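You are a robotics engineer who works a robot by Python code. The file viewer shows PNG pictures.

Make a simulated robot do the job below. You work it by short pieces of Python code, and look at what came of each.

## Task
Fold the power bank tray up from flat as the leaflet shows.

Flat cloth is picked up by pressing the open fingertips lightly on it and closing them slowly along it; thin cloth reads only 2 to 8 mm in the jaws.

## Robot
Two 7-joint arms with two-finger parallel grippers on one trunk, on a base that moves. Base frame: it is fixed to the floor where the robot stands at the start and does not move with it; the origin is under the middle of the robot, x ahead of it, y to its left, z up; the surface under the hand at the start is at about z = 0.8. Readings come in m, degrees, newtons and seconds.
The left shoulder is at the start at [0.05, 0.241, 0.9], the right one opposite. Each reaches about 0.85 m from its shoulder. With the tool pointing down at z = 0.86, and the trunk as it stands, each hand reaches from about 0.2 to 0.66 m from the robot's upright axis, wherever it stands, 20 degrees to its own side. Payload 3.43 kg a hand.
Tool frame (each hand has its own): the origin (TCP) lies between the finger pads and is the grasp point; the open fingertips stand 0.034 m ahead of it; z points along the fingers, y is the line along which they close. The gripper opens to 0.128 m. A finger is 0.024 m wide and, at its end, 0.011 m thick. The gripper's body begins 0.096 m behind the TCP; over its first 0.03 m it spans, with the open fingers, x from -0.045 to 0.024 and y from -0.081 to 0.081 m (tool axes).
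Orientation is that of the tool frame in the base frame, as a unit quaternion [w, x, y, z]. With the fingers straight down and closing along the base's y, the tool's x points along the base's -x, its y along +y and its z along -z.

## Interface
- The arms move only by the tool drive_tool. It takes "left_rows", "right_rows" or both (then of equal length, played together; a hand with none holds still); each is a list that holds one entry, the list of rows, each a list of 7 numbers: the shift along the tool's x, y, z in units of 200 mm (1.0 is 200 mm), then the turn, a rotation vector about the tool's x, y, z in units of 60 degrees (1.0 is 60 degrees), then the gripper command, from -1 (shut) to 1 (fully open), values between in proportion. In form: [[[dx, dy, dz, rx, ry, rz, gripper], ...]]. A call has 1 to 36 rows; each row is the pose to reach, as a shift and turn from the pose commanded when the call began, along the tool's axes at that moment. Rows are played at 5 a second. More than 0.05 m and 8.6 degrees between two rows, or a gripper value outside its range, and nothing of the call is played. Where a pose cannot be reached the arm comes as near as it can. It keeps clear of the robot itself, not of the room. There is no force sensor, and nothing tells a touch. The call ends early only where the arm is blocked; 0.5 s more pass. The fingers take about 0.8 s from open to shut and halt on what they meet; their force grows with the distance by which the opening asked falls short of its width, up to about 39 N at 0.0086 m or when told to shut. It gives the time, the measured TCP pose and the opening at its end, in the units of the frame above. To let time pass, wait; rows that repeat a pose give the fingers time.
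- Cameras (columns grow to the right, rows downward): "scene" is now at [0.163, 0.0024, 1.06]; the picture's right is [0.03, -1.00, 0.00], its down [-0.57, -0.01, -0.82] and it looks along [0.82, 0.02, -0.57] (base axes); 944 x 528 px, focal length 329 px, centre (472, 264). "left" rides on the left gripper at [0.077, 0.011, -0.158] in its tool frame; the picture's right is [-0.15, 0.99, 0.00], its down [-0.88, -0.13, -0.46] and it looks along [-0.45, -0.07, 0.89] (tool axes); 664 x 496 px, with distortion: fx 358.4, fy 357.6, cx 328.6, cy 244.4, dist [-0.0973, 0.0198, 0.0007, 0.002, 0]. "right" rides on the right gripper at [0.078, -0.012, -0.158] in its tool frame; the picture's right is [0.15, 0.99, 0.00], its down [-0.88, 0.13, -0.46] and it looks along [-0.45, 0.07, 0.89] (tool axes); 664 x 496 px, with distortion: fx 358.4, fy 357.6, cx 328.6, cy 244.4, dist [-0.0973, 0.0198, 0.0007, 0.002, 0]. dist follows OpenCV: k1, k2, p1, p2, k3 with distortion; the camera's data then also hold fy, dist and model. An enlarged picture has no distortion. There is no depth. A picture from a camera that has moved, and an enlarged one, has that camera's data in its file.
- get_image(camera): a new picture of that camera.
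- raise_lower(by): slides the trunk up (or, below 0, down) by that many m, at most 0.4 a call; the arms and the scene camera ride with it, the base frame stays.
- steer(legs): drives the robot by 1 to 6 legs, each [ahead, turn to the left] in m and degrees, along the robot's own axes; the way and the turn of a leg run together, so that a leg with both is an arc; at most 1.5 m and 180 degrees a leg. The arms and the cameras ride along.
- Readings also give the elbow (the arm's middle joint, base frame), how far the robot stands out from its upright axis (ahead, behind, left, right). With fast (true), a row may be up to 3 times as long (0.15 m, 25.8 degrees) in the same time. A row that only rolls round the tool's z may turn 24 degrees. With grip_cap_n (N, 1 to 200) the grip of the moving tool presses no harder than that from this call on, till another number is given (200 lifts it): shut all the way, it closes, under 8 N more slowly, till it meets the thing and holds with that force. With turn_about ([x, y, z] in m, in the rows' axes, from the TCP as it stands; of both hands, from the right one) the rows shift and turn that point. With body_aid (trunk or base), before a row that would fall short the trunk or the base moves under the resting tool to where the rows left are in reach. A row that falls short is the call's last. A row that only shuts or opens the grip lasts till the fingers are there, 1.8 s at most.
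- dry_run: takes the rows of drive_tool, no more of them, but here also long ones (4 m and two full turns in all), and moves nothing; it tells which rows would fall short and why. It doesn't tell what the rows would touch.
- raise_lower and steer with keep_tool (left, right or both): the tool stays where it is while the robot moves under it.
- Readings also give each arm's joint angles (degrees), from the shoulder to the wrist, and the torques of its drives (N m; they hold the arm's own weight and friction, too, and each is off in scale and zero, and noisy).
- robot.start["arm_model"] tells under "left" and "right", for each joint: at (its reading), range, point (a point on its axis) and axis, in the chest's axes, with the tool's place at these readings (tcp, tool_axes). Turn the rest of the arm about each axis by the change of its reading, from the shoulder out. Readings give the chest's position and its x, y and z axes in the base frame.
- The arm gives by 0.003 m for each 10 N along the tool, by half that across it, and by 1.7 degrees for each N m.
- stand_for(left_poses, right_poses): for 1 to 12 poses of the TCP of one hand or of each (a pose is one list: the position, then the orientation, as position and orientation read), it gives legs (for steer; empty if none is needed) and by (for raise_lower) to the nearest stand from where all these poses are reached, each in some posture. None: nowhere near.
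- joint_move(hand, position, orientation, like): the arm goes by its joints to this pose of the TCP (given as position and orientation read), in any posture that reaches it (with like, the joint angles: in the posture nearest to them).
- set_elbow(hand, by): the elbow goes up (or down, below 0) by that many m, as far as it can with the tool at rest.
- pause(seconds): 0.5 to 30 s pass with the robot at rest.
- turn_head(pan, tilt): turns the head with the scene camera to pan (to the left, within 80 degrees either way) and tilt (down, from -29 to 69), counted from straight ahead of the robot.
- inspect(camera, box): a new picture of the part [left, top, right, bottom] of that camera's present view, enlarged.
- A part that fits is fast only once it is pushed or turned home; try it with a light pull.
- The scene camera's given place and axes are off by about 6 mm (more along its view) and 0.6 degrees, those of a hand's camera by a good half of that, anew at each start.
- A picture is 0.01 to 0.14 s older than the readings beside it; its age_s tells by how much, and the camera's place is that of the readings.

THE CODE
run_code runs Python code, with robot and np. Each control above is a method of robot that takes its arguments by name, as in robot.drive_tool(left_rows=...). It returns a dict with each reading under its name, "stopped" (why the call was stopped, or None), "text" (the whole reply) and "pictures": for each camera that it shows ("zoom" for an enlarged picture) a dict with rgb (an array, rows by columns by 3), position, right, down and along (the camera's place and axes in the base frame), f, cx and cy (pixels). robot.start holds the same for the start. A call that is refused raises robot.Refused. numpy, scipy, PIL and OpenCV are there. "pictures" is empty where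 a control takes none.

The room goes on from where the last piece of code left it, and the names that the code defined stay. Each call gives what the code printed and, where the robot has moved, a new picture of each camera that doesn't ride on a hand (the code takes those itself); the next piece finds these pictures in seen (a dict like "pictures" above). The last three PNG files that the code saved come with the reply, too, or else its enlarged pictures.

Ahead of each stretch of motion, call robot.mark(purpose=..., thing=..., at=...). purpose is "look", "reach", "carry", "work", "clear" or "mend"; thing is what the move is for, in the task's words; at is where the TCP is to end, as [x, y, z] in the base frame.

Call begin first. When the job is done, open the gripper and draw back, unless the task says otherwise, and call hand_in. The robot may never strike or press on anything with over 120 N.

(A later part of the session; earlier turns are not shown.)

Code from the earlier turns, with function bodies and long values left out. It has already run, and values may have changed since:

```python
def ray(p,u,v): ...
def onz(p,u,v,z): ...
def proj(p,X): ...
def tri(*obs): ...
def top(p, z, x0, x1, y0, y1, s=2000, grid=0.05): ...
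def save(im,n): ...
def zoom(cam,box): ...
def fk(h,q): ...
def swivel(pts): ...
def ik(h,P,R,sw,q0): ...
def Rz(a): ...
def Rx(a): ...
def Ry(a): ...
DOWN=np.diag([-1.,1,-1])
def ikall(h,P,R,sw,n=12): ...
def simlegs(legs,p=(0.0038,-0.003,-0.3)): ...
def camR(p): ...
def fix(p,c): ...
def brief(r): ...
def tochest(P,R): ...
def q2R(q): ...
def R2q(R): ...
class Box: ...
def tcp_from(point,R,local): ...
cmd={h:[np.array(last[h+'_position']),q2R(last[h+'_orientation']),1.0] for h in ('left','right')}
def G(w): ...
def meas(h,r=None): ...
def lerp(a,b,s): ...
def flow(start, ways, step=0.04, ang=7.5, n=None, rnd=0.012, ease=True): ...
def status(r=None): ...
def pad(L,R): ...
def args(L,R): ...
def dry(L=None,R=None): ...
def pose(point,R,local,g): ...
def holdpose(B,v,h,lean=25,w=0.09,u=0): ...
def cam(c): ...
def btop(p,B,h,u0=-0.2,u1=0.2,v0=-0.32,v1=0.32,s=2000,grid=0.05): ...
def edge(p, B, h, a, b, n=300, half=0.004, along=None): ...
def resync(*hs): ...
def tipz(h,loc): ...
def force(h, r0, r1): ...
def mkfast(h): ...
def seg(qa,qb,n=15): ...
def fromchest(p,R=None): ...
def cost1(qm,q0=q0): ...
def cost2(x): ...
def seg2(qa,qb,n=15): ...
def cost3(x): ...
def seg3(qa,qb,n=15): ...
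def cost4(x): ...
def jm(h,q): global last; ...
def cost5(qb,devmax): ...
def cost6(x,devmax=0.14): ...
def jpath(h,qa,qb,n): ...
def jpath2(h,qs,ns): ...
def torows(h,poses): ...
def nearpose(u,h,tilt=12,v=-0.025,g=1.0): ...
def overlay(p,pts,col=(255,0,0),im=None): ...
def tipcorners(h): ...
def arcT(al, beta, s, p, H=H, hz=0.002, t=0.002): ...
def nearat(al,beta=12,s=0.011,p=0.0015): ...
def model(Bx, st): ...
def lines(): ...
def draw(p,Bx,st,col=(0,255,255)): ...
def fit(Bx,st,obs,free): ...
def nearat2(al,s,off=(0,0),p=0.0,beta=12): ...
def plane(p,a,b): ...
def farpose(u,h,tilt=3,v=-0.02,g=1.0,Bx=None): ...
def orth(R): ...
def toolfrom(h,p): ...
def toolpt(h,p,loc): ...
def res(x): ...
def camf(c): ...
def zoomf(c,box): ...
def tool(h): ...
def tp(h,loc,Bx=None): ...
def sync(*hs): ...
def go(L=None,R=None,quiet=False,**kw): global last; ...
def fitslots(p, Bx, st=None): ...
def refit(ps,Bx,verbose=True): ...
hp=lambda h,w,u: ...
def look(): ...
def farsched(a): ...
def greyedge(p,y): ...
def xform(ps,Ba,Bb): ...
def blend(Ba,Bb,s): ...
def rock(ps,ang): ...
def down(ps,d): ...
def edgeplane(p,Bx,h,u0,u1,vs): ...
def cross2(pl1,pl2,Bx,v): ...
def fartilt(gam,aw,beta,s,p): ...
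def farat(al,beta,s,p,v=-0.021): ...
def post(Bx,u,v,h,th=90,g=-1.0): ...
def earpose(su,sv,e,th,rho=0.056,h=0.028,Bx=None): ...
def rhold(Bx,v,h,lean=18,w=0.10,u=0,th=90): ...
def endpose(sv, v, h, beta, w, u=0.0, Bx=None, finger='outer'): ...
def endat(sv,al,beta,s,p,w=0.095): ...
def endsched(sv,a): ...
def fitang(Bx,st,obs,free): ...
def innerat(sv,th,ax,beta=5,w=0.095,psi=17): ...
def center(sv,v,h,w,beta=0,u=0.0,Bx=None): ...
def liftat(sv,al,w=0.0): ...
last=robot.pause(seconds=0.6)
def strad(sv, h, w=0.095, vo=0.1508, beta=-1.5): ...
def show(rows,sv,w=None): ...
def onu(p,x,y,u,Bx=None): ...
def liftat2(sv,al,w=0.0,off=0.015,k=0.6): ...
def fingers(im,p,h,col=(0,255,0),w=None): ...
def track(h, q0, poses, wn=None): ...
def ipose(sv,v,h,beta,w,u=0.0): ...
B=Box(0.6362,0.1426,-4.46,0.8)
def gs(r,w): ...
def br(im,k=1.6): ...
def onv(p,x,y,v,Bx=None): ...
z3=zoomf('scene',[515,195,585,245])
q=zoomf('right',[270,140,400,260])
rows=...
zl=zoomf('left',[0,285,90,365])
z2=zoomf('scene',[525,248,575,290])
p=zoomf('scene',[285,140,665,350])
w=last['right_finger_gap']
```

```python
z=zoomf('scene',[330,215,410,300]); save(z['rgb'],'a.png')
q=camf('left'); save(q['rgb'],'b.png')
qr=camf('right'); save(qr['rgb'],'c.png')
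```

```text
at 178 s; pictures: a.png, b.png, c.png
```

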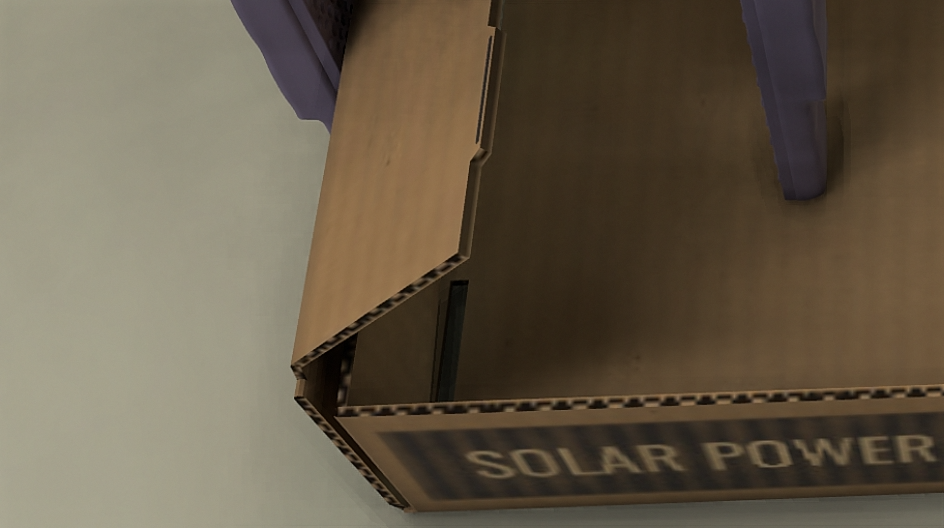

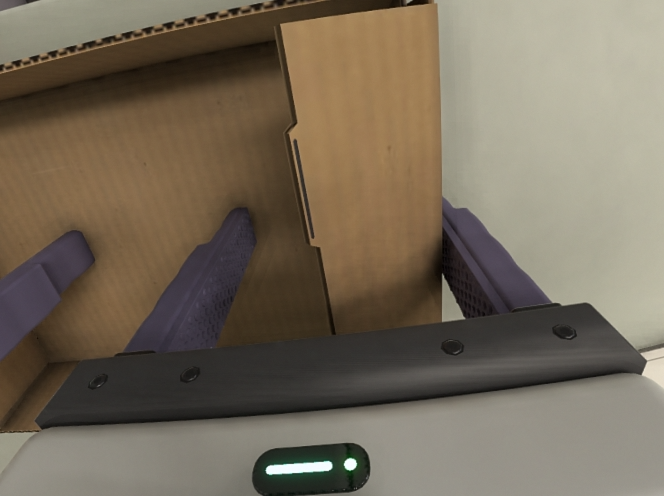

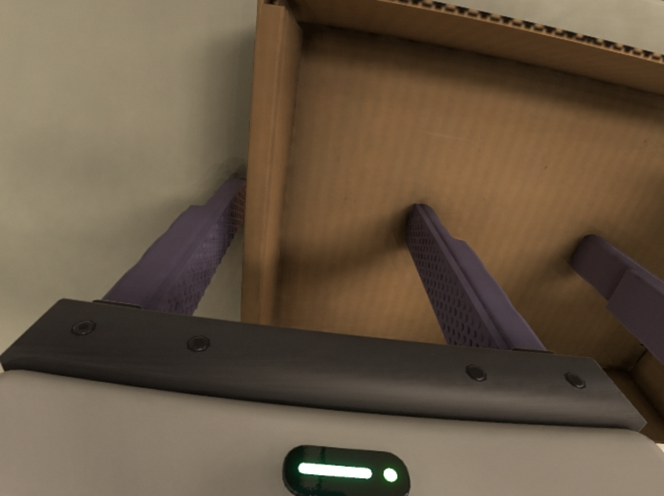

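```python
print('slot',B.inv(onz(z,468,280,0.803)),B.inv(onz(z,451,280,0.803)))
print('tip top',onu(z,459,253,-0.0905),'h3 outer',onu(z,291,365,-0.0915),'outer top',onu(z,295,396,-0.096),'bottom',onu(z,405,510,-0.096))
X,r=tri((z,459,253),(q,280,25)); print('tri tip',B.inv(X),r)
X,r=tri((z,291,365),(q,437,4)); print('tri h3',B.inv(X),r)
w=0.0955; print('outer pad',tp('left',(0,w/2,0.034)),tp('left',(0,w/2,-0.03)))
show([cmd['left']],1)
rows=[endpose(1,0.153,h,be,w) for h,be,w in ((0.02,0,0.095),(0.04,2,0.095),(0.052,8,0.095),(0.053,16,0.09),(0.053,24,0.09),(0.053,32,0.09),(0.053,40,0.085),(0.053,47,0.08),(0.053,52,0.07),(0.053,54,0.06))]
print(dry(L=rows))
```

```text
slot [-0.0324  0.1387  0.003 ] [-0.0322  0.1431  0.003 ]
tip top [-0.0905  0.1073  0.1093] h3 outer [-0.0915  0.154   0.0679] outer top [-0.096   0.1544  0.0621] bottom [-0.096   0.1479  0.0012]
tri tip [-0.0904  0.1068  0.1097] [0.0005, 0.0005]
tri h3 [-0.0933  0.1516  0.0712] [0.001, 0.001]
outer pad [-0.0005  0.1525  0.0038] [-0.0006  0.1523  0.0678]
outer [-0.0007  0.1557 -0.0025] inner [-0.0006  0.0607 -0.005 ] beta -1.5 w 0.095
every row is in reach
at 178 s; pictures: scene
```

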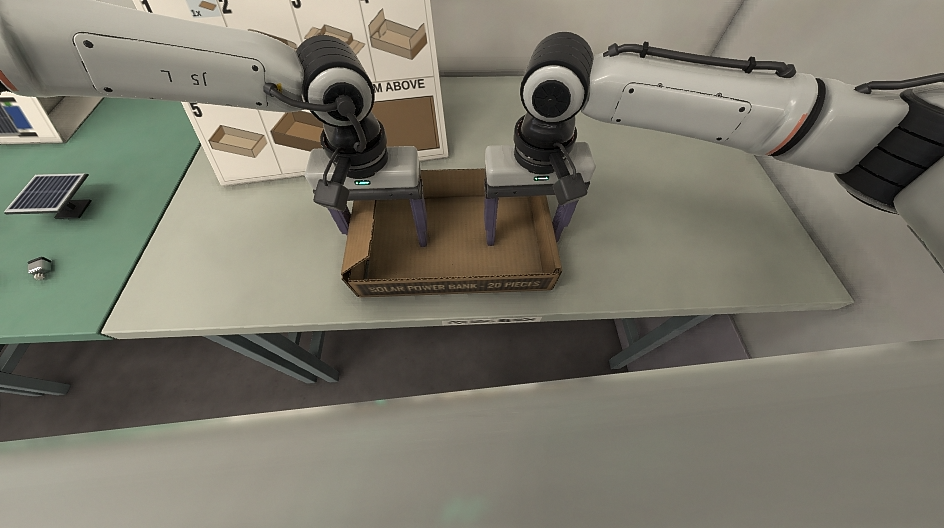

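```python
c=B.P(0,0.0011,0); B=Box(c[0],c[1],B.a,0.8)
st=((0.1545,0.003,-1,0.095),(0.1545,0.015,0,0.095),(0.1545,0.034,2.5,0.095),(0.1535,0.049,8,0.091),(0.152,0.054,15.5,0.087),(0.151,0.055,23.5,0.083),(0.150,0.055,31.5,0.08),(0.1495,0.055,39.5,0.08),(0.1495,0.055,47,0.08),(0.1495,0.055,52.5,0.077),(0.1495,0.055,55,0.066),(0.1495,0.055,54.5,0.056))
rows=[endpose(1,*a) for a in st]
t=dry(L=rows); print(t)
if 'every row' in t:
    robot.mark(purpose='reach',thing='left inner wall of the tray',at=[float(x) for x in rows[-1][0]])
    go(L=rows)
    print(last['left_elbow'])
    p=zoomf('scene',[200,130,620,350]); save(p['rgb'],'a.png')
    q=camf('left'); save(q['rgb'],'b.png')
    z=zoomf('scene',[290,170,440,305]); save(fingers(z['rgb'].copy(),z,'left'),'c.png')
    w=last['left_finger_gap']
    print('inner pad',tp('left',(0,-w/2,0.034)),'outer',tp('left',(0,w/2,0.034)))
```

```text
every row is in reach
t 180.9
  left err mm [ 2.2 -0.4  0.8] deg [-0.08  0.06  0.34] gap 0.0567 q [76, 58, -92, 94, -43, 54, -170] tq [12.52, 1.26, 5.92, 1.52, 0.87, -0.26, 0.0]
  right err mm [-0.5  0.6  5.5] deg [ 1.06 -0.16  0.05] gap 0.0951 q [75, 35, -85, 102, 77, -90, 70] tq [9.83, 0.0, 3.54, 0.64, -0.11, 0.22, 0.11]
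[0.4274, 0.6631, 1.1036]
inner pad [0.0025 0.1165 0.1017] outer [0.0023 0.1494 0.0555]
at 181 s; pictures: scene, a.png, b.png, c.png
```

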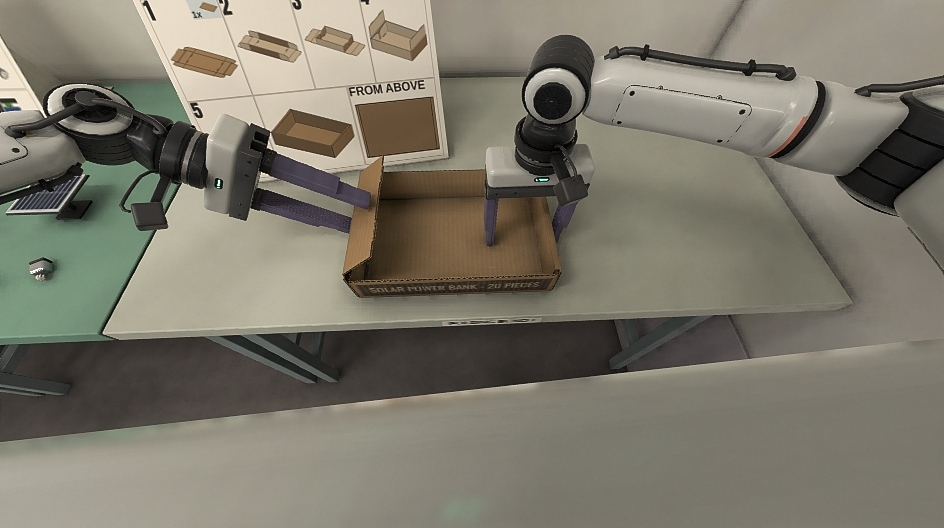

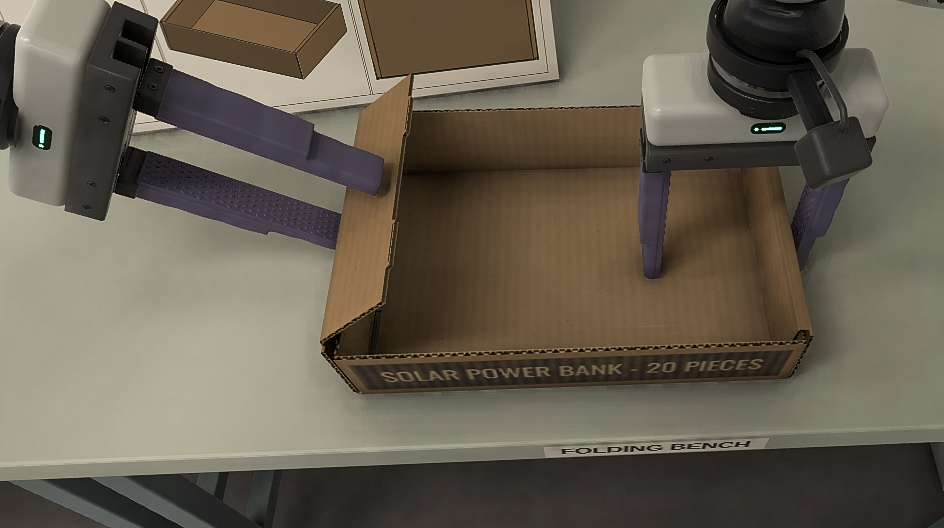

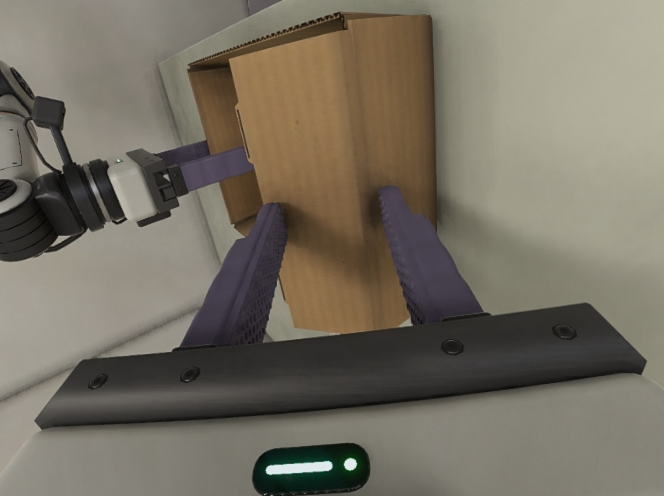

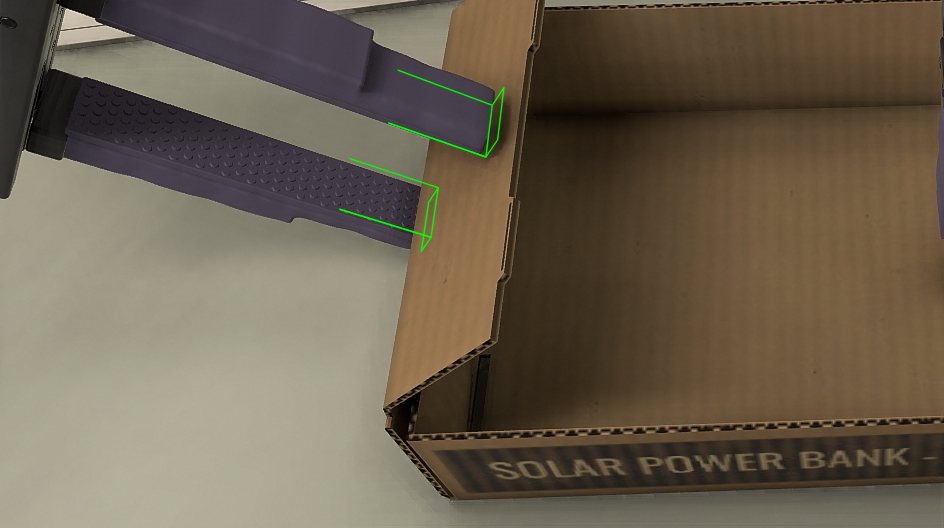

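```python
st=((0.1492,0.0545,50,0.056),(0.1487,0.0535,42.5,0.052),(0.1485,0.0525,35,0.052),(0.148,0.0515,27.5,0.052),(0.148,0.050,20,0.048),(0.148,0.0485,12.5,0.048),(0.148,0.046,6,0.048),(0.148,0.042,2,0.044),(0.148,0.039,0.5,0.044))
rows=[endpose(1,*a) for a in st]
show(rows,1)
robot.mark(purpose='work',thing='left inner wall of the tray',at=[float(x) for x in center(1,0.143,0.0065,0)[0]])
go(L=rows)
p=zoomf('scene',[285,140,665,350]); save(p['rgb'],'a.png')
q=camf('left'); save(q['rgb'],'b.png')
z=zoomf('scene',[330,230,420,305]); save(br(z['rgb'],1.3),'c.png')
w=last['left_finger_gap']
print('inner pad',tp('left',(0,-w/2,0.034)),'outer',tp('left',(0,w/2,0.034)))
```

```text
outer [-0.      0.1492  0.0545] inner [-0.      0.1132  0.0974] beta 50.0 w 0.056
outer [0.     0.1487 0.0535] inner [0.     0.1104 0.0886] beta 42.5 w 0.052
outer [0.     0.1485 0.0525] inner [0.     0.1059 0.0823] beta 35.0 w 0.052
outer [-0.      0.148   0.0515] inner [-0.      0.1019  0.0755] beta 27.5 w 0.052
outer [-0.     0.148  0.05 ] inner [-0.      0.1029  0.0664] beta 20.0 w 0.048
outer [-0.      0.148   0.0485] inner [-0.      0.1011  0.0589] beta 12.5 w 0.048
outer [-0.     0.148  0.046] inner [-0.      0.1003  0.051 ] beta 6.0 w 0.048
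outer [-0.     0.148  0.042] inner [-0.      0.104   0.0435] beta 2.0 w 0.044
outer [-0.     0.148  0.039] inner [-0.      0.104   0.0394] beta 0.5 w 0.044
t 183.2
  left err mm [ 0.7 -2.6  1.2] deg [ 0.11 -0.39  0.53] gap 0.0446 q [103, 26, -114, 98, -80, 70, -115] tq [13.86, 0.64, 4.62, -0.75, 0.08, -0.11, -0.05]
  right err mm [-0.5  0.7  5.4] deg [ 1.08 -0.18  0.03] gap 0.0952 q [75, 35, -85, 102, 77, -90, 70] tq [9.42, 0.27, 3.44, 0.75, -0.13, 0.07, 0.1]
inner pad [0.0014 0.1012 0.0405] outer [0.001  0.1458 0.0403]
at 183 s; pictures: scene, a.png, b.png, c.png
```

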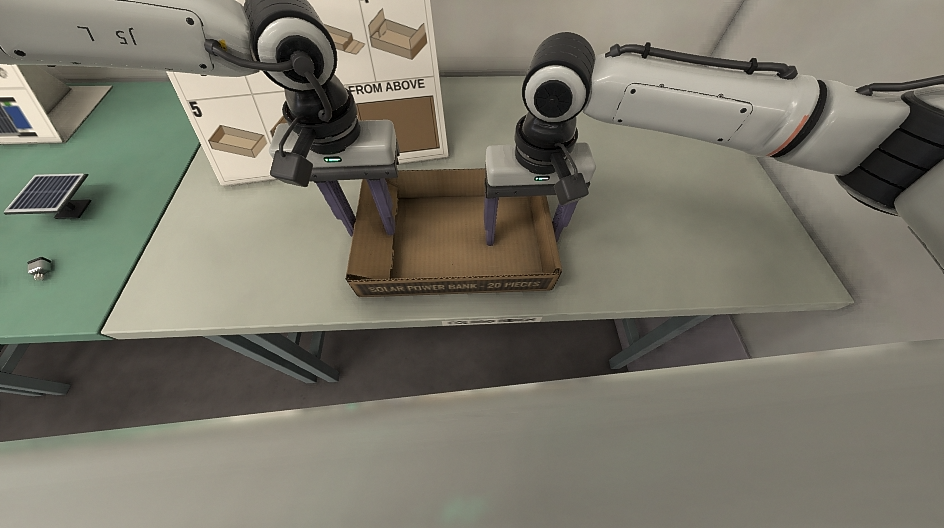

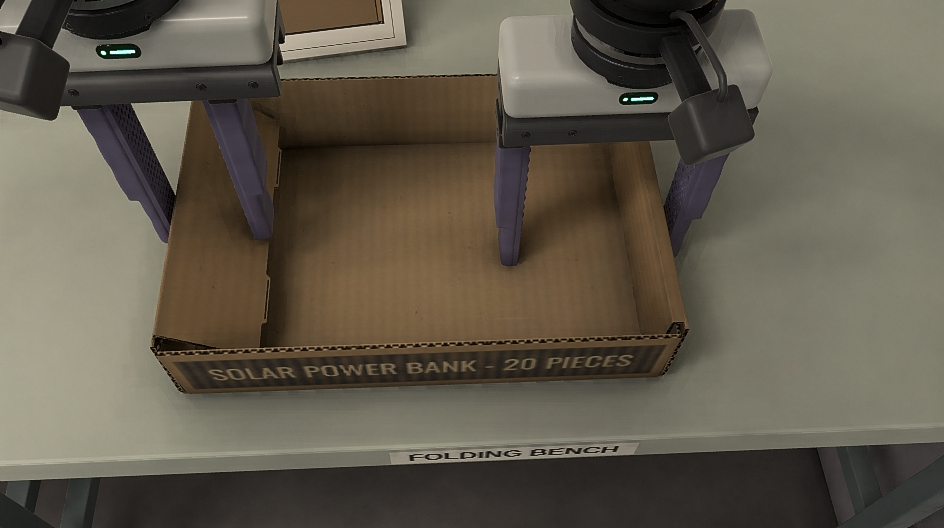

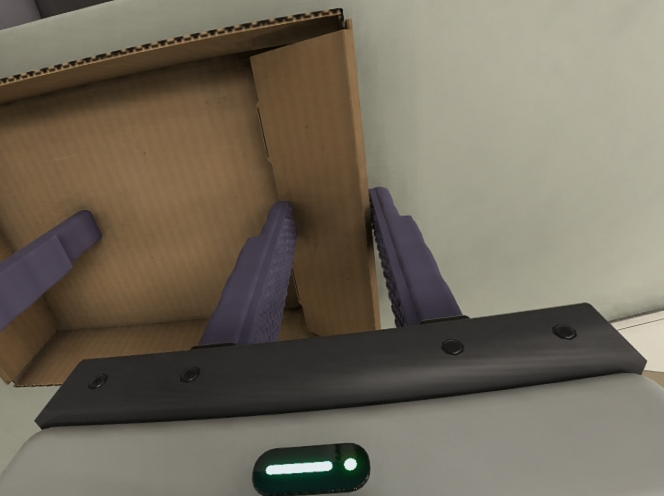

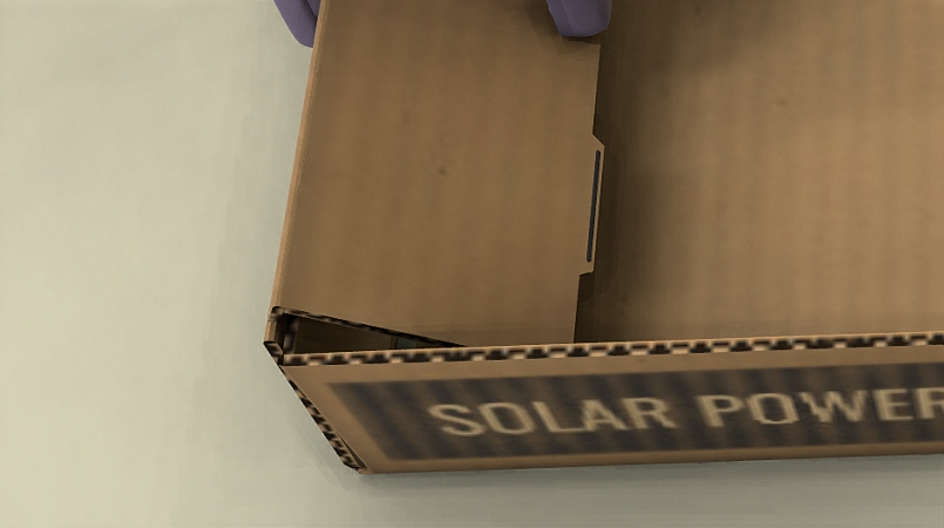

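```python
st=[(0.034,0.041),(0.028,0.037),(0.022,0.034),(0.015,0.034),(0.009,0.034),(0.0065,0.034)]
rows=[]
for i,(h,w) in enumerate(st):
    rows.append(gs(endpose(1,0.149,h,0,w),st[min(i+1,len(st)-1)][1]))
go(L=rows)
p=zoomf('scene',[285,140,665,350]); save(p['rgb'],'a.png')
q=camf('left'); save(q['rgb'],'b.png')
z=zoomf('scene',[330,220,430,305]); save(br(fingers(z['rgb'].copy(),z,'left'),1.3),'c.png')
w=last['left_finger_gap']
print('inner pad',tp('left',(0,-w/2,0.034)),'outer',tp('left',(0,w/2,0.034)))
```

```text
t 185.3
  left err mm [-0.5 -1.6  0.5] deg [-0.07  0.12  0.11] gap 0.0344 q [100, 25, -116, 96, -83, 68, -115] tq [15.43, 2.23, 5.67, -1.76, -0.57, 0.26, -0.05]
  right err mm [-0.4  0.9  5.4] deg [ 1.14 -0.19  0.02] gap 0.0952 q [75, 35, -85, 102, 77, -90, 70] tq [9.36, 0.09, 3.36, 0.54, -0.18, -0.14, 0.09]
inner pad [-0.0004  0.1131  0.007 ] outer [-0.0005  0.1475  0.0069]
at 185 s; pictures: scene, a.png, b.png, c.png
```

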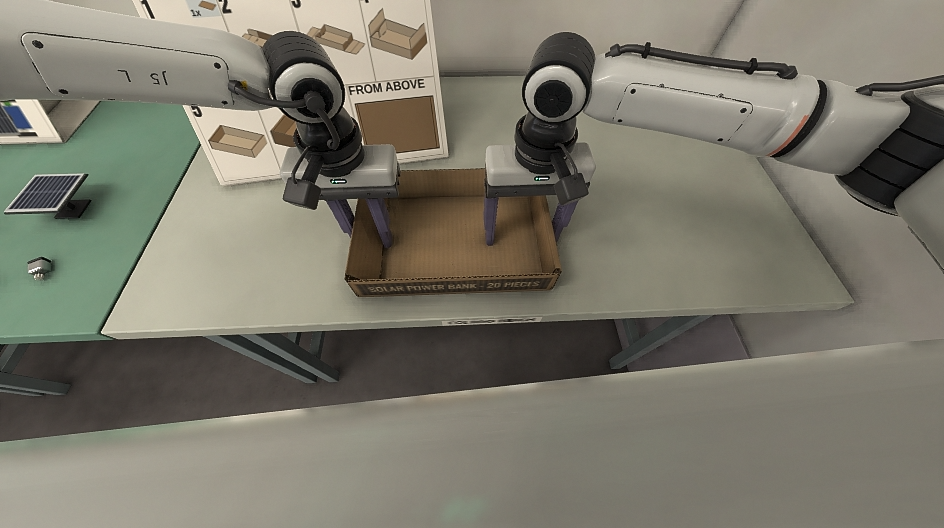

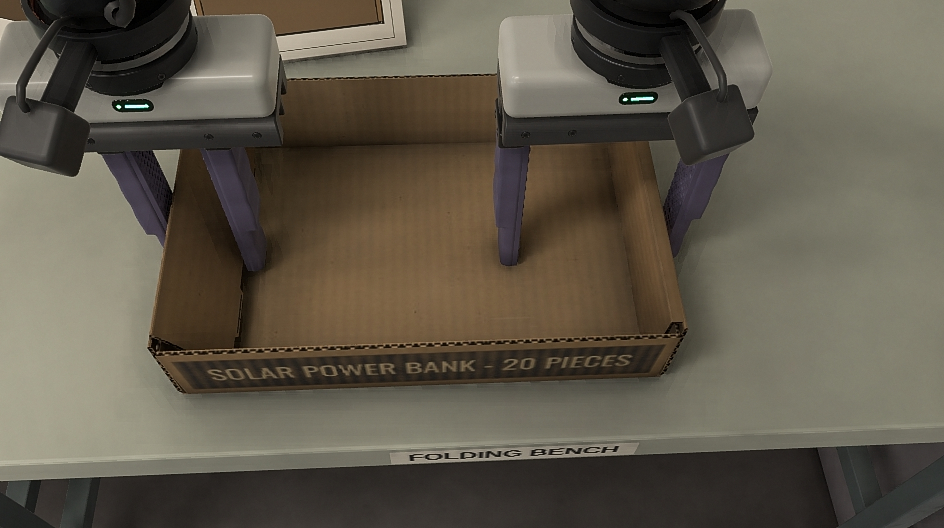

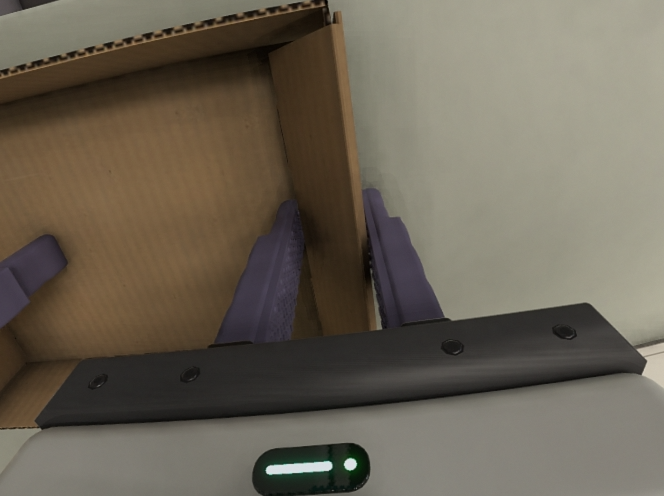

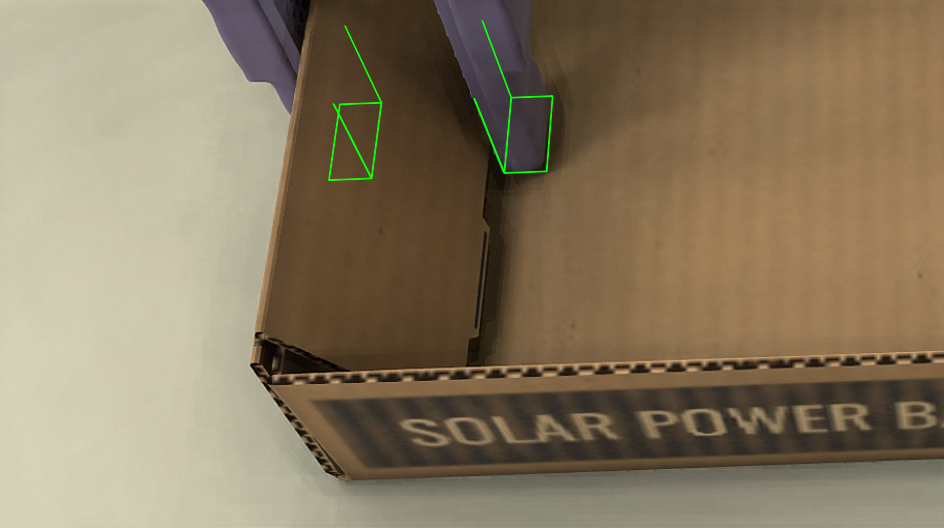

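```python
rows=[gs(endpose(1,0.149,0.0062,0,0.033),0.027),gs(endpose(1,0.149,0.006,0,0.029),0.021),gs(endpose(1,0.149,0.006,0,0.024),0.017),gs(endpose(1,0.149,0.006,0,0.021),0.017)]
ok=go(L=rows)
z=zoomf('scene',[335,245,395,300]); save(br(z['rgb'],1.6),'a.png')
q=zoomf('left',[250,0,410,160]); save(br(q['rgb'],1.5),'b.png')
qr=zoomf('right',[544,240,664,400]); save(br(qr['rgb'],2.2),'c.png')
w=last['left_finger_gap']
print('inner pad',tp('left',(0,-w/2,0.034)),'outer',tp('left',(0,w/2,0.034)))
```

```text
t 186.7
  left err mm [ 1.3 -2.3 -0. ] deg [0.21 0.19 0.09] gap 0.0192 q [100, 26, -116, 97, -83, 68, -116] tq [15.11, 0.1, 6.25, -0.44, 0.55, -0.32, 0.11]
  right err mm [-0.4  1.   5.4] deg [ 1.13 -0.17  0.04] gap 0.095 q [75, 35, -85, 102, 77, -90, 70] tq [9.53, 0.32, 3.45, 0.4, -0.17, -0.01, 0.07]
inner pad [0.0013 0.1268 0.006 ] outer [0.0013 0.146  0.006 ]
at 187 s; pictures: scene, a.png, b.png, c.png
```

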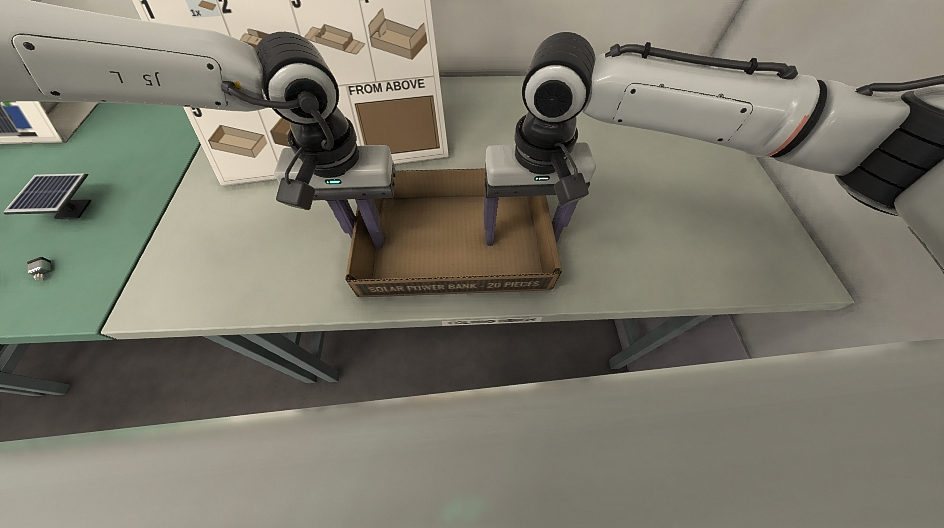

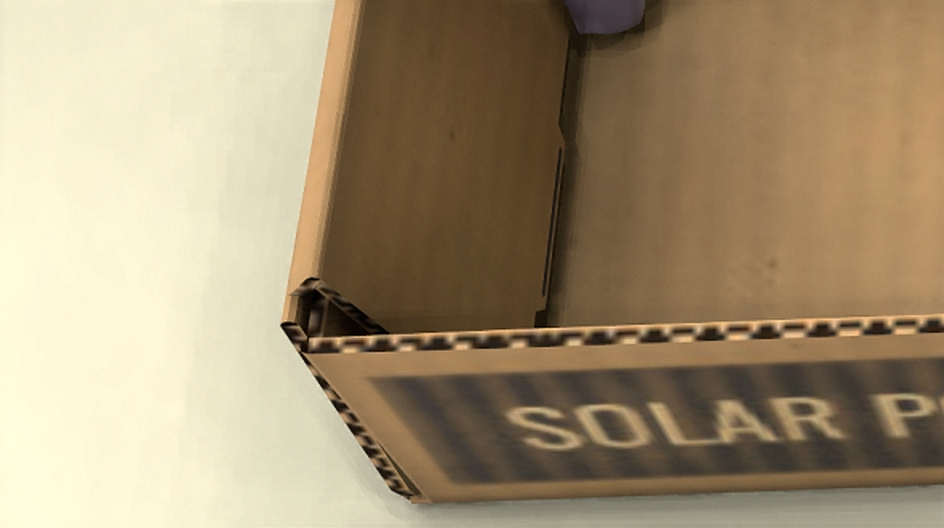

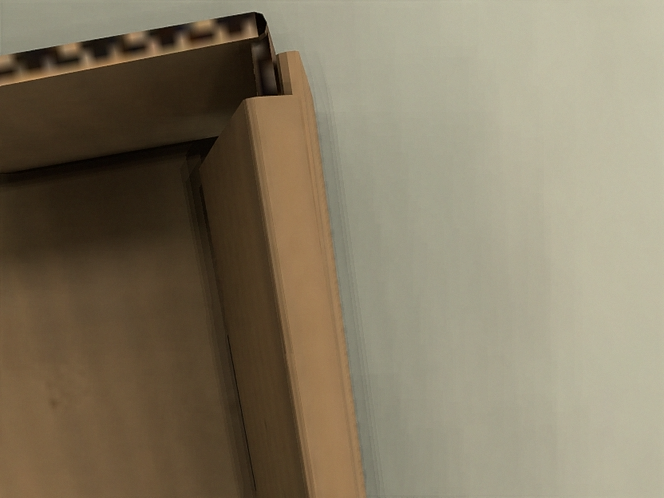

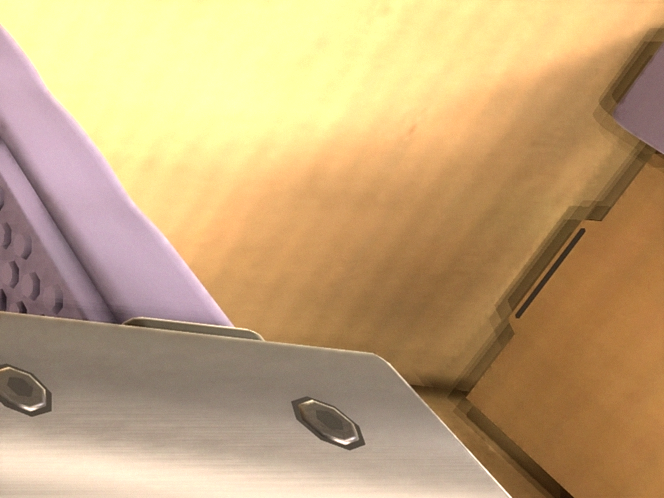

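```python
rows=[gs(endpose(1,0.149,0.0055,0,0.018),0.008),gs(endpose(1,0.149,0.0045,0,0.014),0.002),gs(endpose(1,0.149,0.0035,0,0.011),0.0),gs(endpose(1,0.149,0.002,0,0.0095),0.0),gs(endpose(1,0.149,0.0005,0,0.0095),0.0),gs(endpose(1,0.149,0.0,0,0.0095),0.0)]
ok=go(L=rows,grip_cap_n=20)
print([l for l in last['text'].split('\n') if not any(l.startswith(k) for k in ('left','right','t:','trunk','robot','stands','chest','head'))])
z=zoomf('scene',[335,245,395,300]); save(br(z['rgb'],1.8),'a.png')
q=zoomf('left',[250,0,410,160]); save(br(q['rgb'],1.5),'b.png')
qr=zoomf('right',[594,285,664,375]); save(br(qr['rgb'],1.6),'c.png')
w=last['left_finger_gap']
print('inner pad',tp('left',(0,-w/2,0.034)),'outer',tp('left',(0,w/2,0.034)))
```

```text
t 188.4
  left err mm [-0.4 -1.6  4.4] deg [ 0.1   0.1  -0.08] gap 0.009 q [99, 27, -116, 97, -84, 68, -117] tq [11.86, 0.49, 3.87, -1.12, -0.23, -0.1, 0.07]
  right err mm [-0.4  0.9  5.3] deg [ 1.15 -0.26  0.02] gap 0.095 q [75, 35, -85, 102, 77, -90, 70] tq [9.65, 0.41, 3.26, 0.83, -0.04, -0.14, 0.07]
[]
inner pad [-0.0003  0.1383  0.0042] outer [-0.0003  0.1473  0.0042]
at 189 s; pictures: scene, a.png, b.png, c.png
```

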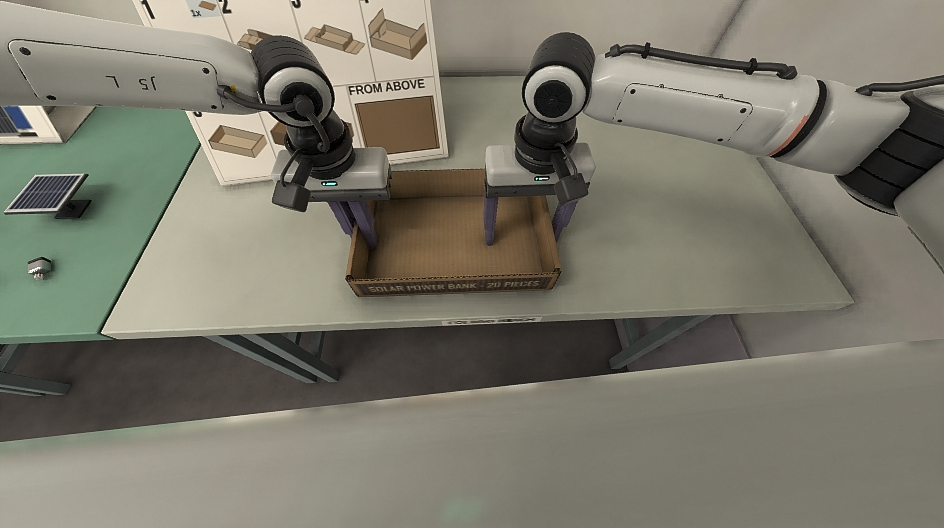

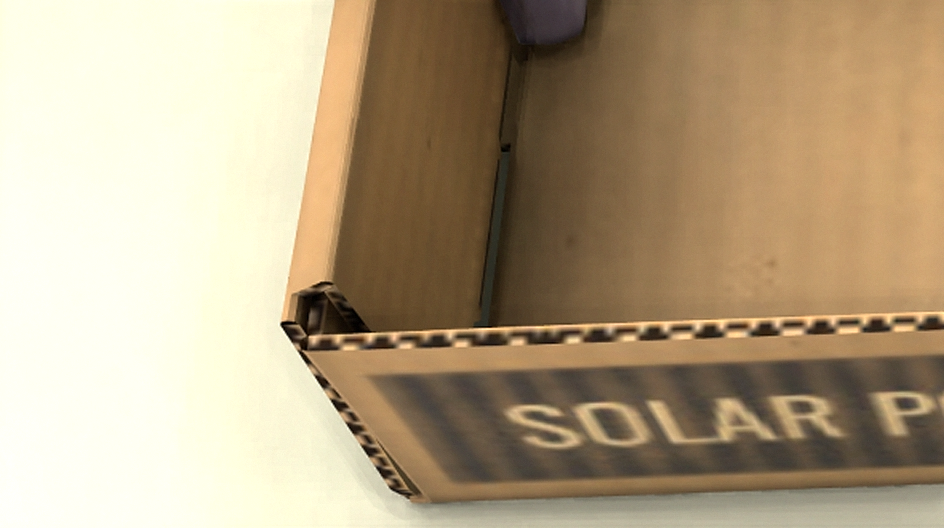

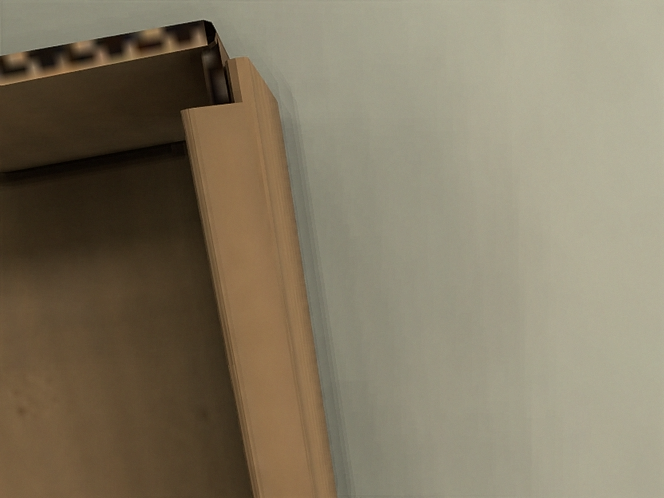

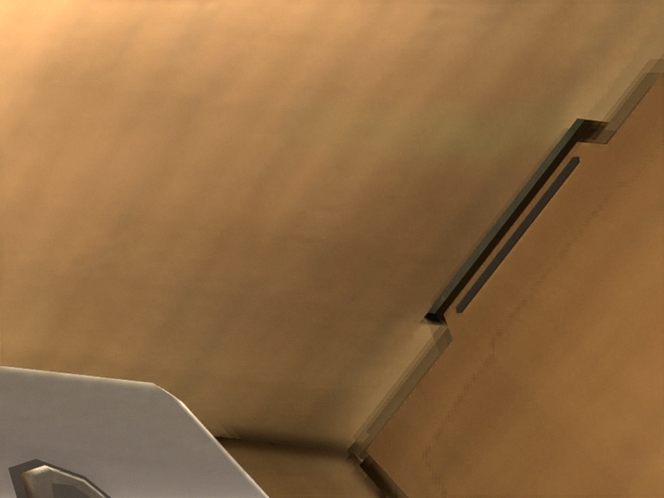

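```python
def tabh(qr,s1,s2,pts,ds=(0.001,0.0016,0.0022)):
    a=B.inv(onz(qr,*s1,0.803)); b=B.inv(onz(qr,*s2,0.803)); print('slot edge',a,b); vs=(a[1]+b[1])/2
    for d in ds: print(d,{k:round(float(onv(qr,*xy,vs+d*np.sign(vs))[2]),4) for k,xy in pts.items()})
tabh(qr,(577,119),(424,316),{'edge1':(608,143),'edge2':(452,338),'tab1':(583,141),'tab2':(446,321),'bead':(577,159)})
print('scene slot',B.inv(onz(z,511,143,0.803)),'wall',B.inv(onz(z,499,150,0.8055)))
X,r=tri((z,328,284),(q,183,109)); print('h3',B.inv(X),r)
X,r=tri((z,293,293),(q,241,102)); print('h2',B.inv(X),r)
X,r=tri((z,282,322),(q,248,58)); print('outer top',B.inv(X),r)
z=zoomf('scene',[340,265,375,290]); save(br(z['rgb'],1.8),'a.png')
z=zoomf('scene',[355,230,395,262]); save(br(fingers(z['rgb'].copy(),z,'left'),1.8),'b.png')
```

```text
slot edge [0.0348 0.1358 0.003 ] [0.0701 0.1356 0.003 ]
0.001 {'edge1': 0.0071, 'edge2': 0.0068, 'tab1': 0.0046, 'tab2': 0.0048, 'bead': 0.0053}
0.0016 {'edge1': 0.0067, 'edge2': 0.0063, 'tab1': 0.0041, 'tab2': 0.0044, 'bead': 0.0049}
0.0022 {'edge1': 0.0062, 'edge2': 0.0059, 'tab1': 0.0037, 'tab2': 0.0039, 'bead': 0.0045}
scene slot [-0.0318  0.138   0.003 ] wall [-0.0346  0.1391  0.0055]
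h3 [-0.0925  0.14    0.0676] [0.0006, 0.0006]
h2 [-0.0923  0.146   0.0647] [0.0004, 0.0004]
outer top [-0.0963  0.1474  0.0635] [0.0003, 0.0003]
at 189 s; pictures: a.png, b.png
```

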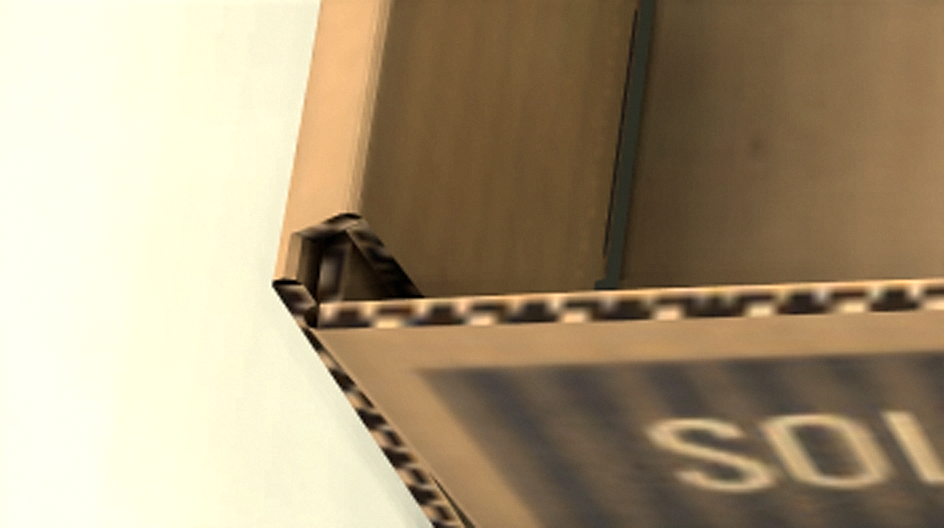

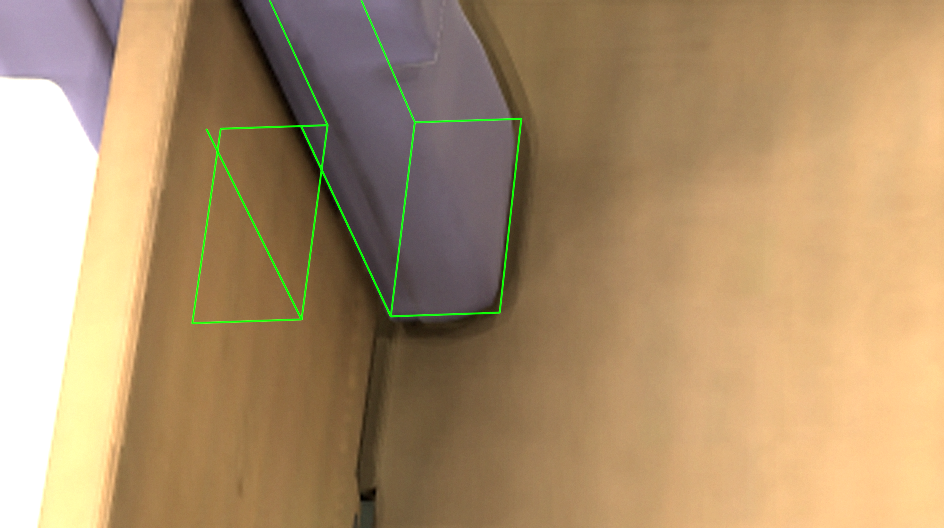

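```python
from scipy.spatial import cKDTree
def boxpts(lo,hi,d=0.005):
    g=[np.linspace(a,b,max(2,int((b-a)/d)+1)) for a,b in zip(lo,hi)]
    X=np.stack(np.meshgrid(*g,indexing='ij'),-1).reshape(-1,3)
    m=np.zeros(len(X),bool)
    for i in range(3): m|=(np.abs(X[:,i]-lo[i])<1e-9)|(np.abs(X[:,i]-hi[i])<1e-9)
    return X[m]
def handpts(ps,sy):
    P,Rr,g=ps; w=(g+1)/2*0.128
    L=[boxpts((-0.045,-0.081,-0.165),(0.024,0.081,-0.096)),boxpts((-0.045,-0.045,-0.31),(0.045,0.045,-0.165)),boxpts((0.05,sy*0.012-0.027,-0.205),(0.112,sy*0.012+0.027,-0.145))]
    for s in (1,-1):
        a,b=sorted((s*w/2,s*(w/2+0.011))); L.append(boxpts((-0.012,a,0.004),(0.012,b,0.034),0.003))
        a,b=sorted((s*w/2,s*(w/2+0.02))); L.append(boxpts((-0.013,a,-0.096),(0.013,b,0.004)))
    return P+np.vstack(L)@Rr.T
def ppose(u,v,h,gam,pit,w):
    # near corner of the left finger's pad edge at (u,v,h); hand leans right by gam, toward the robot by pit
    return pose(B.P(u,v,h),B.R@Ry(-pit)@Rx(gam)@DOWN,(0.012,w/2,0.034),G(w))
T=ppose(-0.068,0.1405,0.074,40,15,0.04); print('axis',B.R.T@T[1][:,2],'x',B.R.T@T[1][:,0])
ways=[ppose(-0.012,-0.066,0.03,-1,0,0.095),ppose(-0.014,-0.066,0.078,1,1,0.095),ppose(-0.035,-0.03,0.112,15,7,0.065),ppose(-0.06,0.04,0.105,32,13,0.04),ppose(-0.068,0.115,0.086,40,15,0.04),T]
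rows=flow(cmd['right'],ways)
Lp=handpts([*tool('left'),G(0.009)],1); tree=cKDTree(Lp)
tray=np.vstack([boxpts((-0.101,-0.15,0),(-0.092,0.15,0.063),0.004),boxpts((0.092,-0.15,0),(0.101,0.15,0.063),0.004),boxpts((-0.1,-0.15,0),(0.1,-0.137,0.065),0.004),boxpts((-0.1,0.137,0),(0.1,0.149,0.067),0.004)])
tt=cKDTree(np.array([B.P(*x) for x in tray]))
for r in rows:
    X=handpts(r,-1); print(np.round(B.inv(r[0]+r[1]@np.array([0.012,(r[2]+1)*0.032,0.034])),3),'w',round((r[2]+1)*0.064,3),'hands',round(tree.query(X)[0].min(),3),'tray',round(tt.query(X)[0].min(),3))
print(dry(R=rows+[ppose(-0.068,0.1405,0.056,40,15,0.04)]))
```

```text
axis [ 0.1983  0.6428 -0.7399] x [-0.9659  0.     -0.2588]
[-0.012 -0.066  0.016] w 0.095 hands 0.09 tray 0.01
[-0.013 -0.066  0.054] w 0.095 hands 0.094 tray 0.011
[-0.018 -0.059  0.084] w 0.09 hands 0.093 tray 0.014
[-0.028 -0.043  0.101] w 0.076 hands 0.09 tray 0.022
[-0.037 -0.024  0.112] w 0.063 hands 0.074 tray 0.05
[-0.047  0.004  0.109] w 0.053 hands 0.05 tray 0.054
[-0.057  0.031  0.106] w 0.043 hands 0.029 tray 0.044
[-0.063  0.065  0.099] w 0.04 hands 0.022 tray 0.037
[-0.067  0.102  0.089] w 0.04 hands 0.027 tray 0.031
[-0.068  0.129  0.08 ] w 0.04 hands 0.007 tray 0.015
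[-0.068  0.14   0.074] w 0.04 hands 0.003 tray 0.007
every row is in reach
at 189 s; pictures: scene
```

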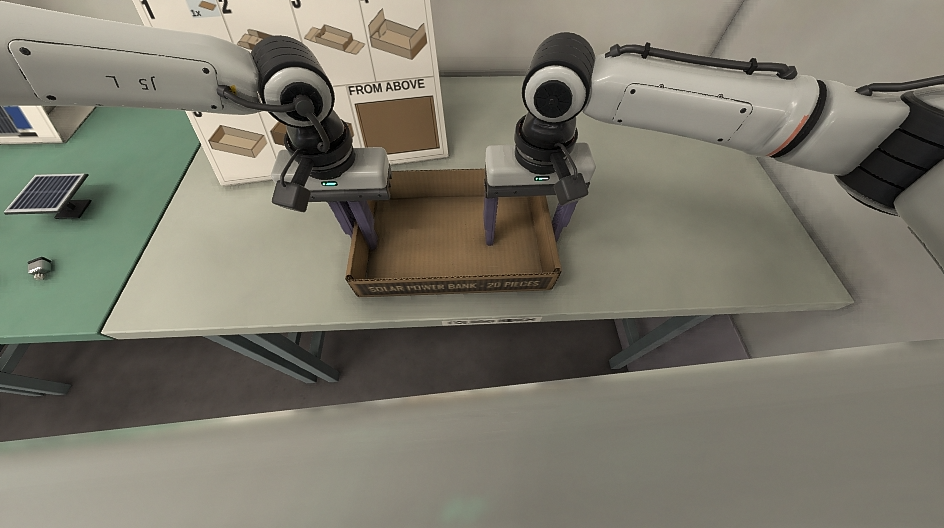

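```python
def ppose(u,v,h,gam,pit,w):
    return pose(B.P(u,v,h),B.R@Ry(-pit)@Rx(gam)@DOWN,(0.012*(1 if pit>=0 else -1),w/2,0.034),G(w))
res_=[]
for u0,pits in ((-0.068,(0,8,15)),(-0.078,(0,8,15)),(0.07,(-15,-25)),(0.08,(-8,-15,-25))):
  for pit in pits:
    for gam in (40,48,55):
      for w in (0.04,0.06):
        T=ppose(u0,0.1405,0.063,gam,pit,w); X=handpts(T,-1); d,i=tree.query(X); k=d.argmin()
        Xb=np.array([B.inv(x) for x in X[::7]]); 
        far=np.linalg.norm(X-B.P(u0,0.1405,0.063),axis=1)>0.035
        res_.append((round(d[k],3),u0,pit,gam,w,round(tt.query(X[far])[0].min(),3),round(X[:,2].min()-0.8,3),np.round(B.inv(X[k]),3).tolist()))
for r in sorted(res_,reverse=True)[:30]: print(r)
```

```text
(np.float64(0.037), 0.08, -25, 40, 0.06, np.float64(0.01), np.float64(0.022), [0.078, 0.106, 0.118])
(np.float64(0.035), 0.08, -25, 40, 0.04, np.float64(0.01), np.float64(0.033), [0.046, 0.107, 0.048])
(np.float64(0.032), 0.08, -25, 48, 0.06, np.float64(0.001), np.float64(0.015), [0.039, 0.1, 0.033])
(np.float64(0.032), 0.08, -25, 48, 0.04, np.float64(0.004), np.float64(0.029), [0.042, 0.106, 0.039])
(np.float64(0.029), 0.08, -25, 55, 0.04, np.float64(0.001), np.float64(0.025), [0.041, 0.111, 0.035])
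(np.float64(0.028), 0.08, -25, 55, 0.06, np.float64(0.0), np.float64(0.01), [0.037, 0.106, 0.029])
(np.float64(0.028), 0.07, -25, 40, 0.06, np.float64(0.015), np.float64(0.022), [0.07, 0.103, 0.122])
(np.float64(0.027), 0.08, -15, 55, 0.06, np.float64(0.001), np.float64(0.007), [0.071, 0.091, 0.127])
(np.float64(0.027), 0.08, -15, 55, 0.04, np.float64(0.001), np.float64(0.023), [0.071, 0.091, 0.127])
(np.float64(0.027), 0.08, -15, 48, 0.06, np.float64(0.001), np.float64(0.012), [0.071, 0.054, 0.168])
(np.float64(0.027), 0.08, -15, 48, 0.04, np.float64(0.007), np.float64(0.026), [0.071, 0.054, 0.167])
(np.float64(0.027), 0.08, -15, 40, 0.06, np.float64(0.011), np.float64(0.019), [0.07, 0.053, 0.166])
(np.float64(0.027), 0.08, -15, 40, 0.04, np.float64(0.011), np.float64(0.031), [0.07, 0.053, 0.166])
(np.float64(0.027), -0.078, 15, 55, 0.06, np.float64(0.002), np.float64(0.007), [-0.049, 0.052, 0.174])
(np.float64(0.027), -0.078, 15, 55, 0.04, np.float64(0.002), np.float64(0.023), [-0.049, 0.052, 0.174])
(np.float64(0.026), 0.07, -25, 40, 0.04, np.float64(0.019), np.float64(0.033), [0.037, 0.11, 0.05])
(np.float64(0.024), 0.07, -25, 48, 0.06, np.float64(0.001), np.float64(0.015), [0.029, 0.1, 0.033])
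(np.float64(0.023), 0.07, -25, 48, 0.04, np.float64(0.002), np.float64(0.029), [0.033, 0.109, 0.041])
(np.float64(0.022), -0.078, 15, 48, 0.06, np.float64(0.002), np.float64(0.012), [-0.055, 0.078, 0.198])
(np.float64(0.02), 0.07, -25, 55, 0.06, np.float64(0.001), np.float64(0.01), [0.027, 0.106, 0.029])
(np.float64(0.019), 0.07, -25, 55, 0.04, np.float64(0.001), np.float64(0.025), [0.031, 0.111, 0.035])
(np.float64(0.018), 0.07, -15, 55, 0.06, np.float64(0.001), np.float64(0.007), [0.062, 0.086, 0.13])
(np.float64(0.018), 0.07, -15, 55, 0.04, np.float64(0.001), np.float64(0.023), [0.062, 0.086, 0.13])
(np.float64(0.018), -0.078, 15, 48, 0.04, np.float64(0.009), np.float64(0.026), [-0.057, 0.085, 0.206])
(np.float64(0.017), 0.07, -15, 48, 0.06, np.float64(0.002), np.float64(0.012), [0.062, 0.058, 0.171])
(np.float64(0.017), 0.07, -15, 48, 0.04, np.float64(0.005), np.float64(0.026), [0.062, 0.058, 0.171])
(np.float64(0.017), 0.07, -15, 40, 0.06, np.float64(0.02), np.float64(0.019), [0.061, 0.057, 0.169])
(np.float64(0.017), 0.07, -15, 40, 0.04, np.float64(0.02), np.float64(0.031), [0.061, 0.057, 0.169])
(np.float64(0.017), -0.068, 15, 55, 0.06, np.float64(0.011), np.float64(0.007), [-0.04, 0.055, 0.178])
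(np.float64(0.017), -0.068, 15, 55, 0.04, np.float64(0.011), np.float64(0.023), [-0.04, 0.054, 0.178])
at 189 s; pictures: none, as the robot has not moved
```

```python
U0,GA,PI,W0=-0.075,46,15,0.04
T=ppose(U0,0.140,0.074,GA,PI,W0)
ways=[ppose(-0.012,-0.066,0.03,-1,0,0.095),ppose(-0.014,-0.066,0.080,1,1,0.095),ppose(-0.038,-0.035,0.116,17,7,0.065),ppose(-0.066,0.035,0.108,37,13,0.04),ppose(U0,0.115,0.086,GA,PI,W0),T]
rows=flow(cmd['right'],ways)
rows=[ppose(-0.012,-0.065,0.003,-1.3,0,0.095)]+rows
for r in rows+[ppose(U0,0.1405,0.063,GA,PI,W0)]:
    X=handpts(r,-1); print(np.round(B.inv(r[0]+r[1]@np.array([0.012,(r[2]+1)*0.032,0.034])),3),'w',round((r[2]+1)*0.064,3),'hands',round(tree.query(X)[0].min(),3),'tray',round(tt.query(X)[0].min(),3))
t=dry(R=rows); print(t)
if 'every row' in t:
    robot.mark(purpose='reach',thing='top of the left inner wall',at=[float(x) for x in rows[-1][0]])
    go(R=rows)
    z=zoomf('scene',[335,240,415,300]); save(br(fingers(z['rgb'].copy(),z,'right'),1.5),'a.png')
    q=zoomf('left',[230,0,430,150]); save(br(fingers(q['rgb'].copy(),q,'right'),1.5),'b.png')
    qr=camf('right'); save(qr['rgb'],'c.png')
    w=last['right_finger_gap']; print(tp('right',(0.012,w/2,0.034)))
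```

```text
[-0.012 -0.065  0.003] w 0.095 hands 0.088 tray 0.009
[-0.012 -0.066  0.015] w 0.095 hands 0.09 tray 0.01
[-0.013 -0.066  0.053] w 0.095 hands 0.093 tray 0.011
[-0.017 -0.062  0.085] w 0.091 hands 0.096 tray 0.015
[-0.027 -0.049  0.1  ] w 0.079 hands 0.096 tray 0.02
[-0.037 -0.037  0.114] w 0.067 hands 0.087 tray 0.038
[-0.046 -0.015  0.114] w 0.058 hands 0.067 tray 0.056
[-0.056  0.009  0.112] w 0.049 hands 0.046 tray 0.047
[-0.065  0.032  0.108] w 0.041 hands 0.031 tray 0.037
[-0.069  0.066  0.099] w 0.04 hands 0.028 tray 0.031
[-0.074  0.102  0.089] w 0.04 hands 0.034 tray 0.024
[-0.075  0.128  0.08 ] w 0.04 hands 0.022 tray 0.015
[-0.075  0.14   0.074] w 0.04 hands 0.013 tray 0.008
[-0.075  0.14   0.063] w 0.04 hands 0.012 tray 0.001
every row is in reach
t 191.9
  left err mm [-0.3 -1.3  4.1] deg [ 0.09  0.1  -0.09] gap 0.0085 q [99, 27, -116, 97, -84, 68, -116] tq [12.06, 0.99, 3.8, -1.47, -0.21, -0.18, -0.05]
  right err mm [-1.6 -3.   0.4] deg [ 0.08  0.31 -0.23] gap 0.0409 q [57, 30, -76, 119, 54, -53, 82] tq [10.89, 0.32, 6.97, 2.82, -0.12, 0.79, 0.02]
[-0.0763  0.1373  0.0748]
at 192 s; pictures: scene, a.png, b.png, c.png
```

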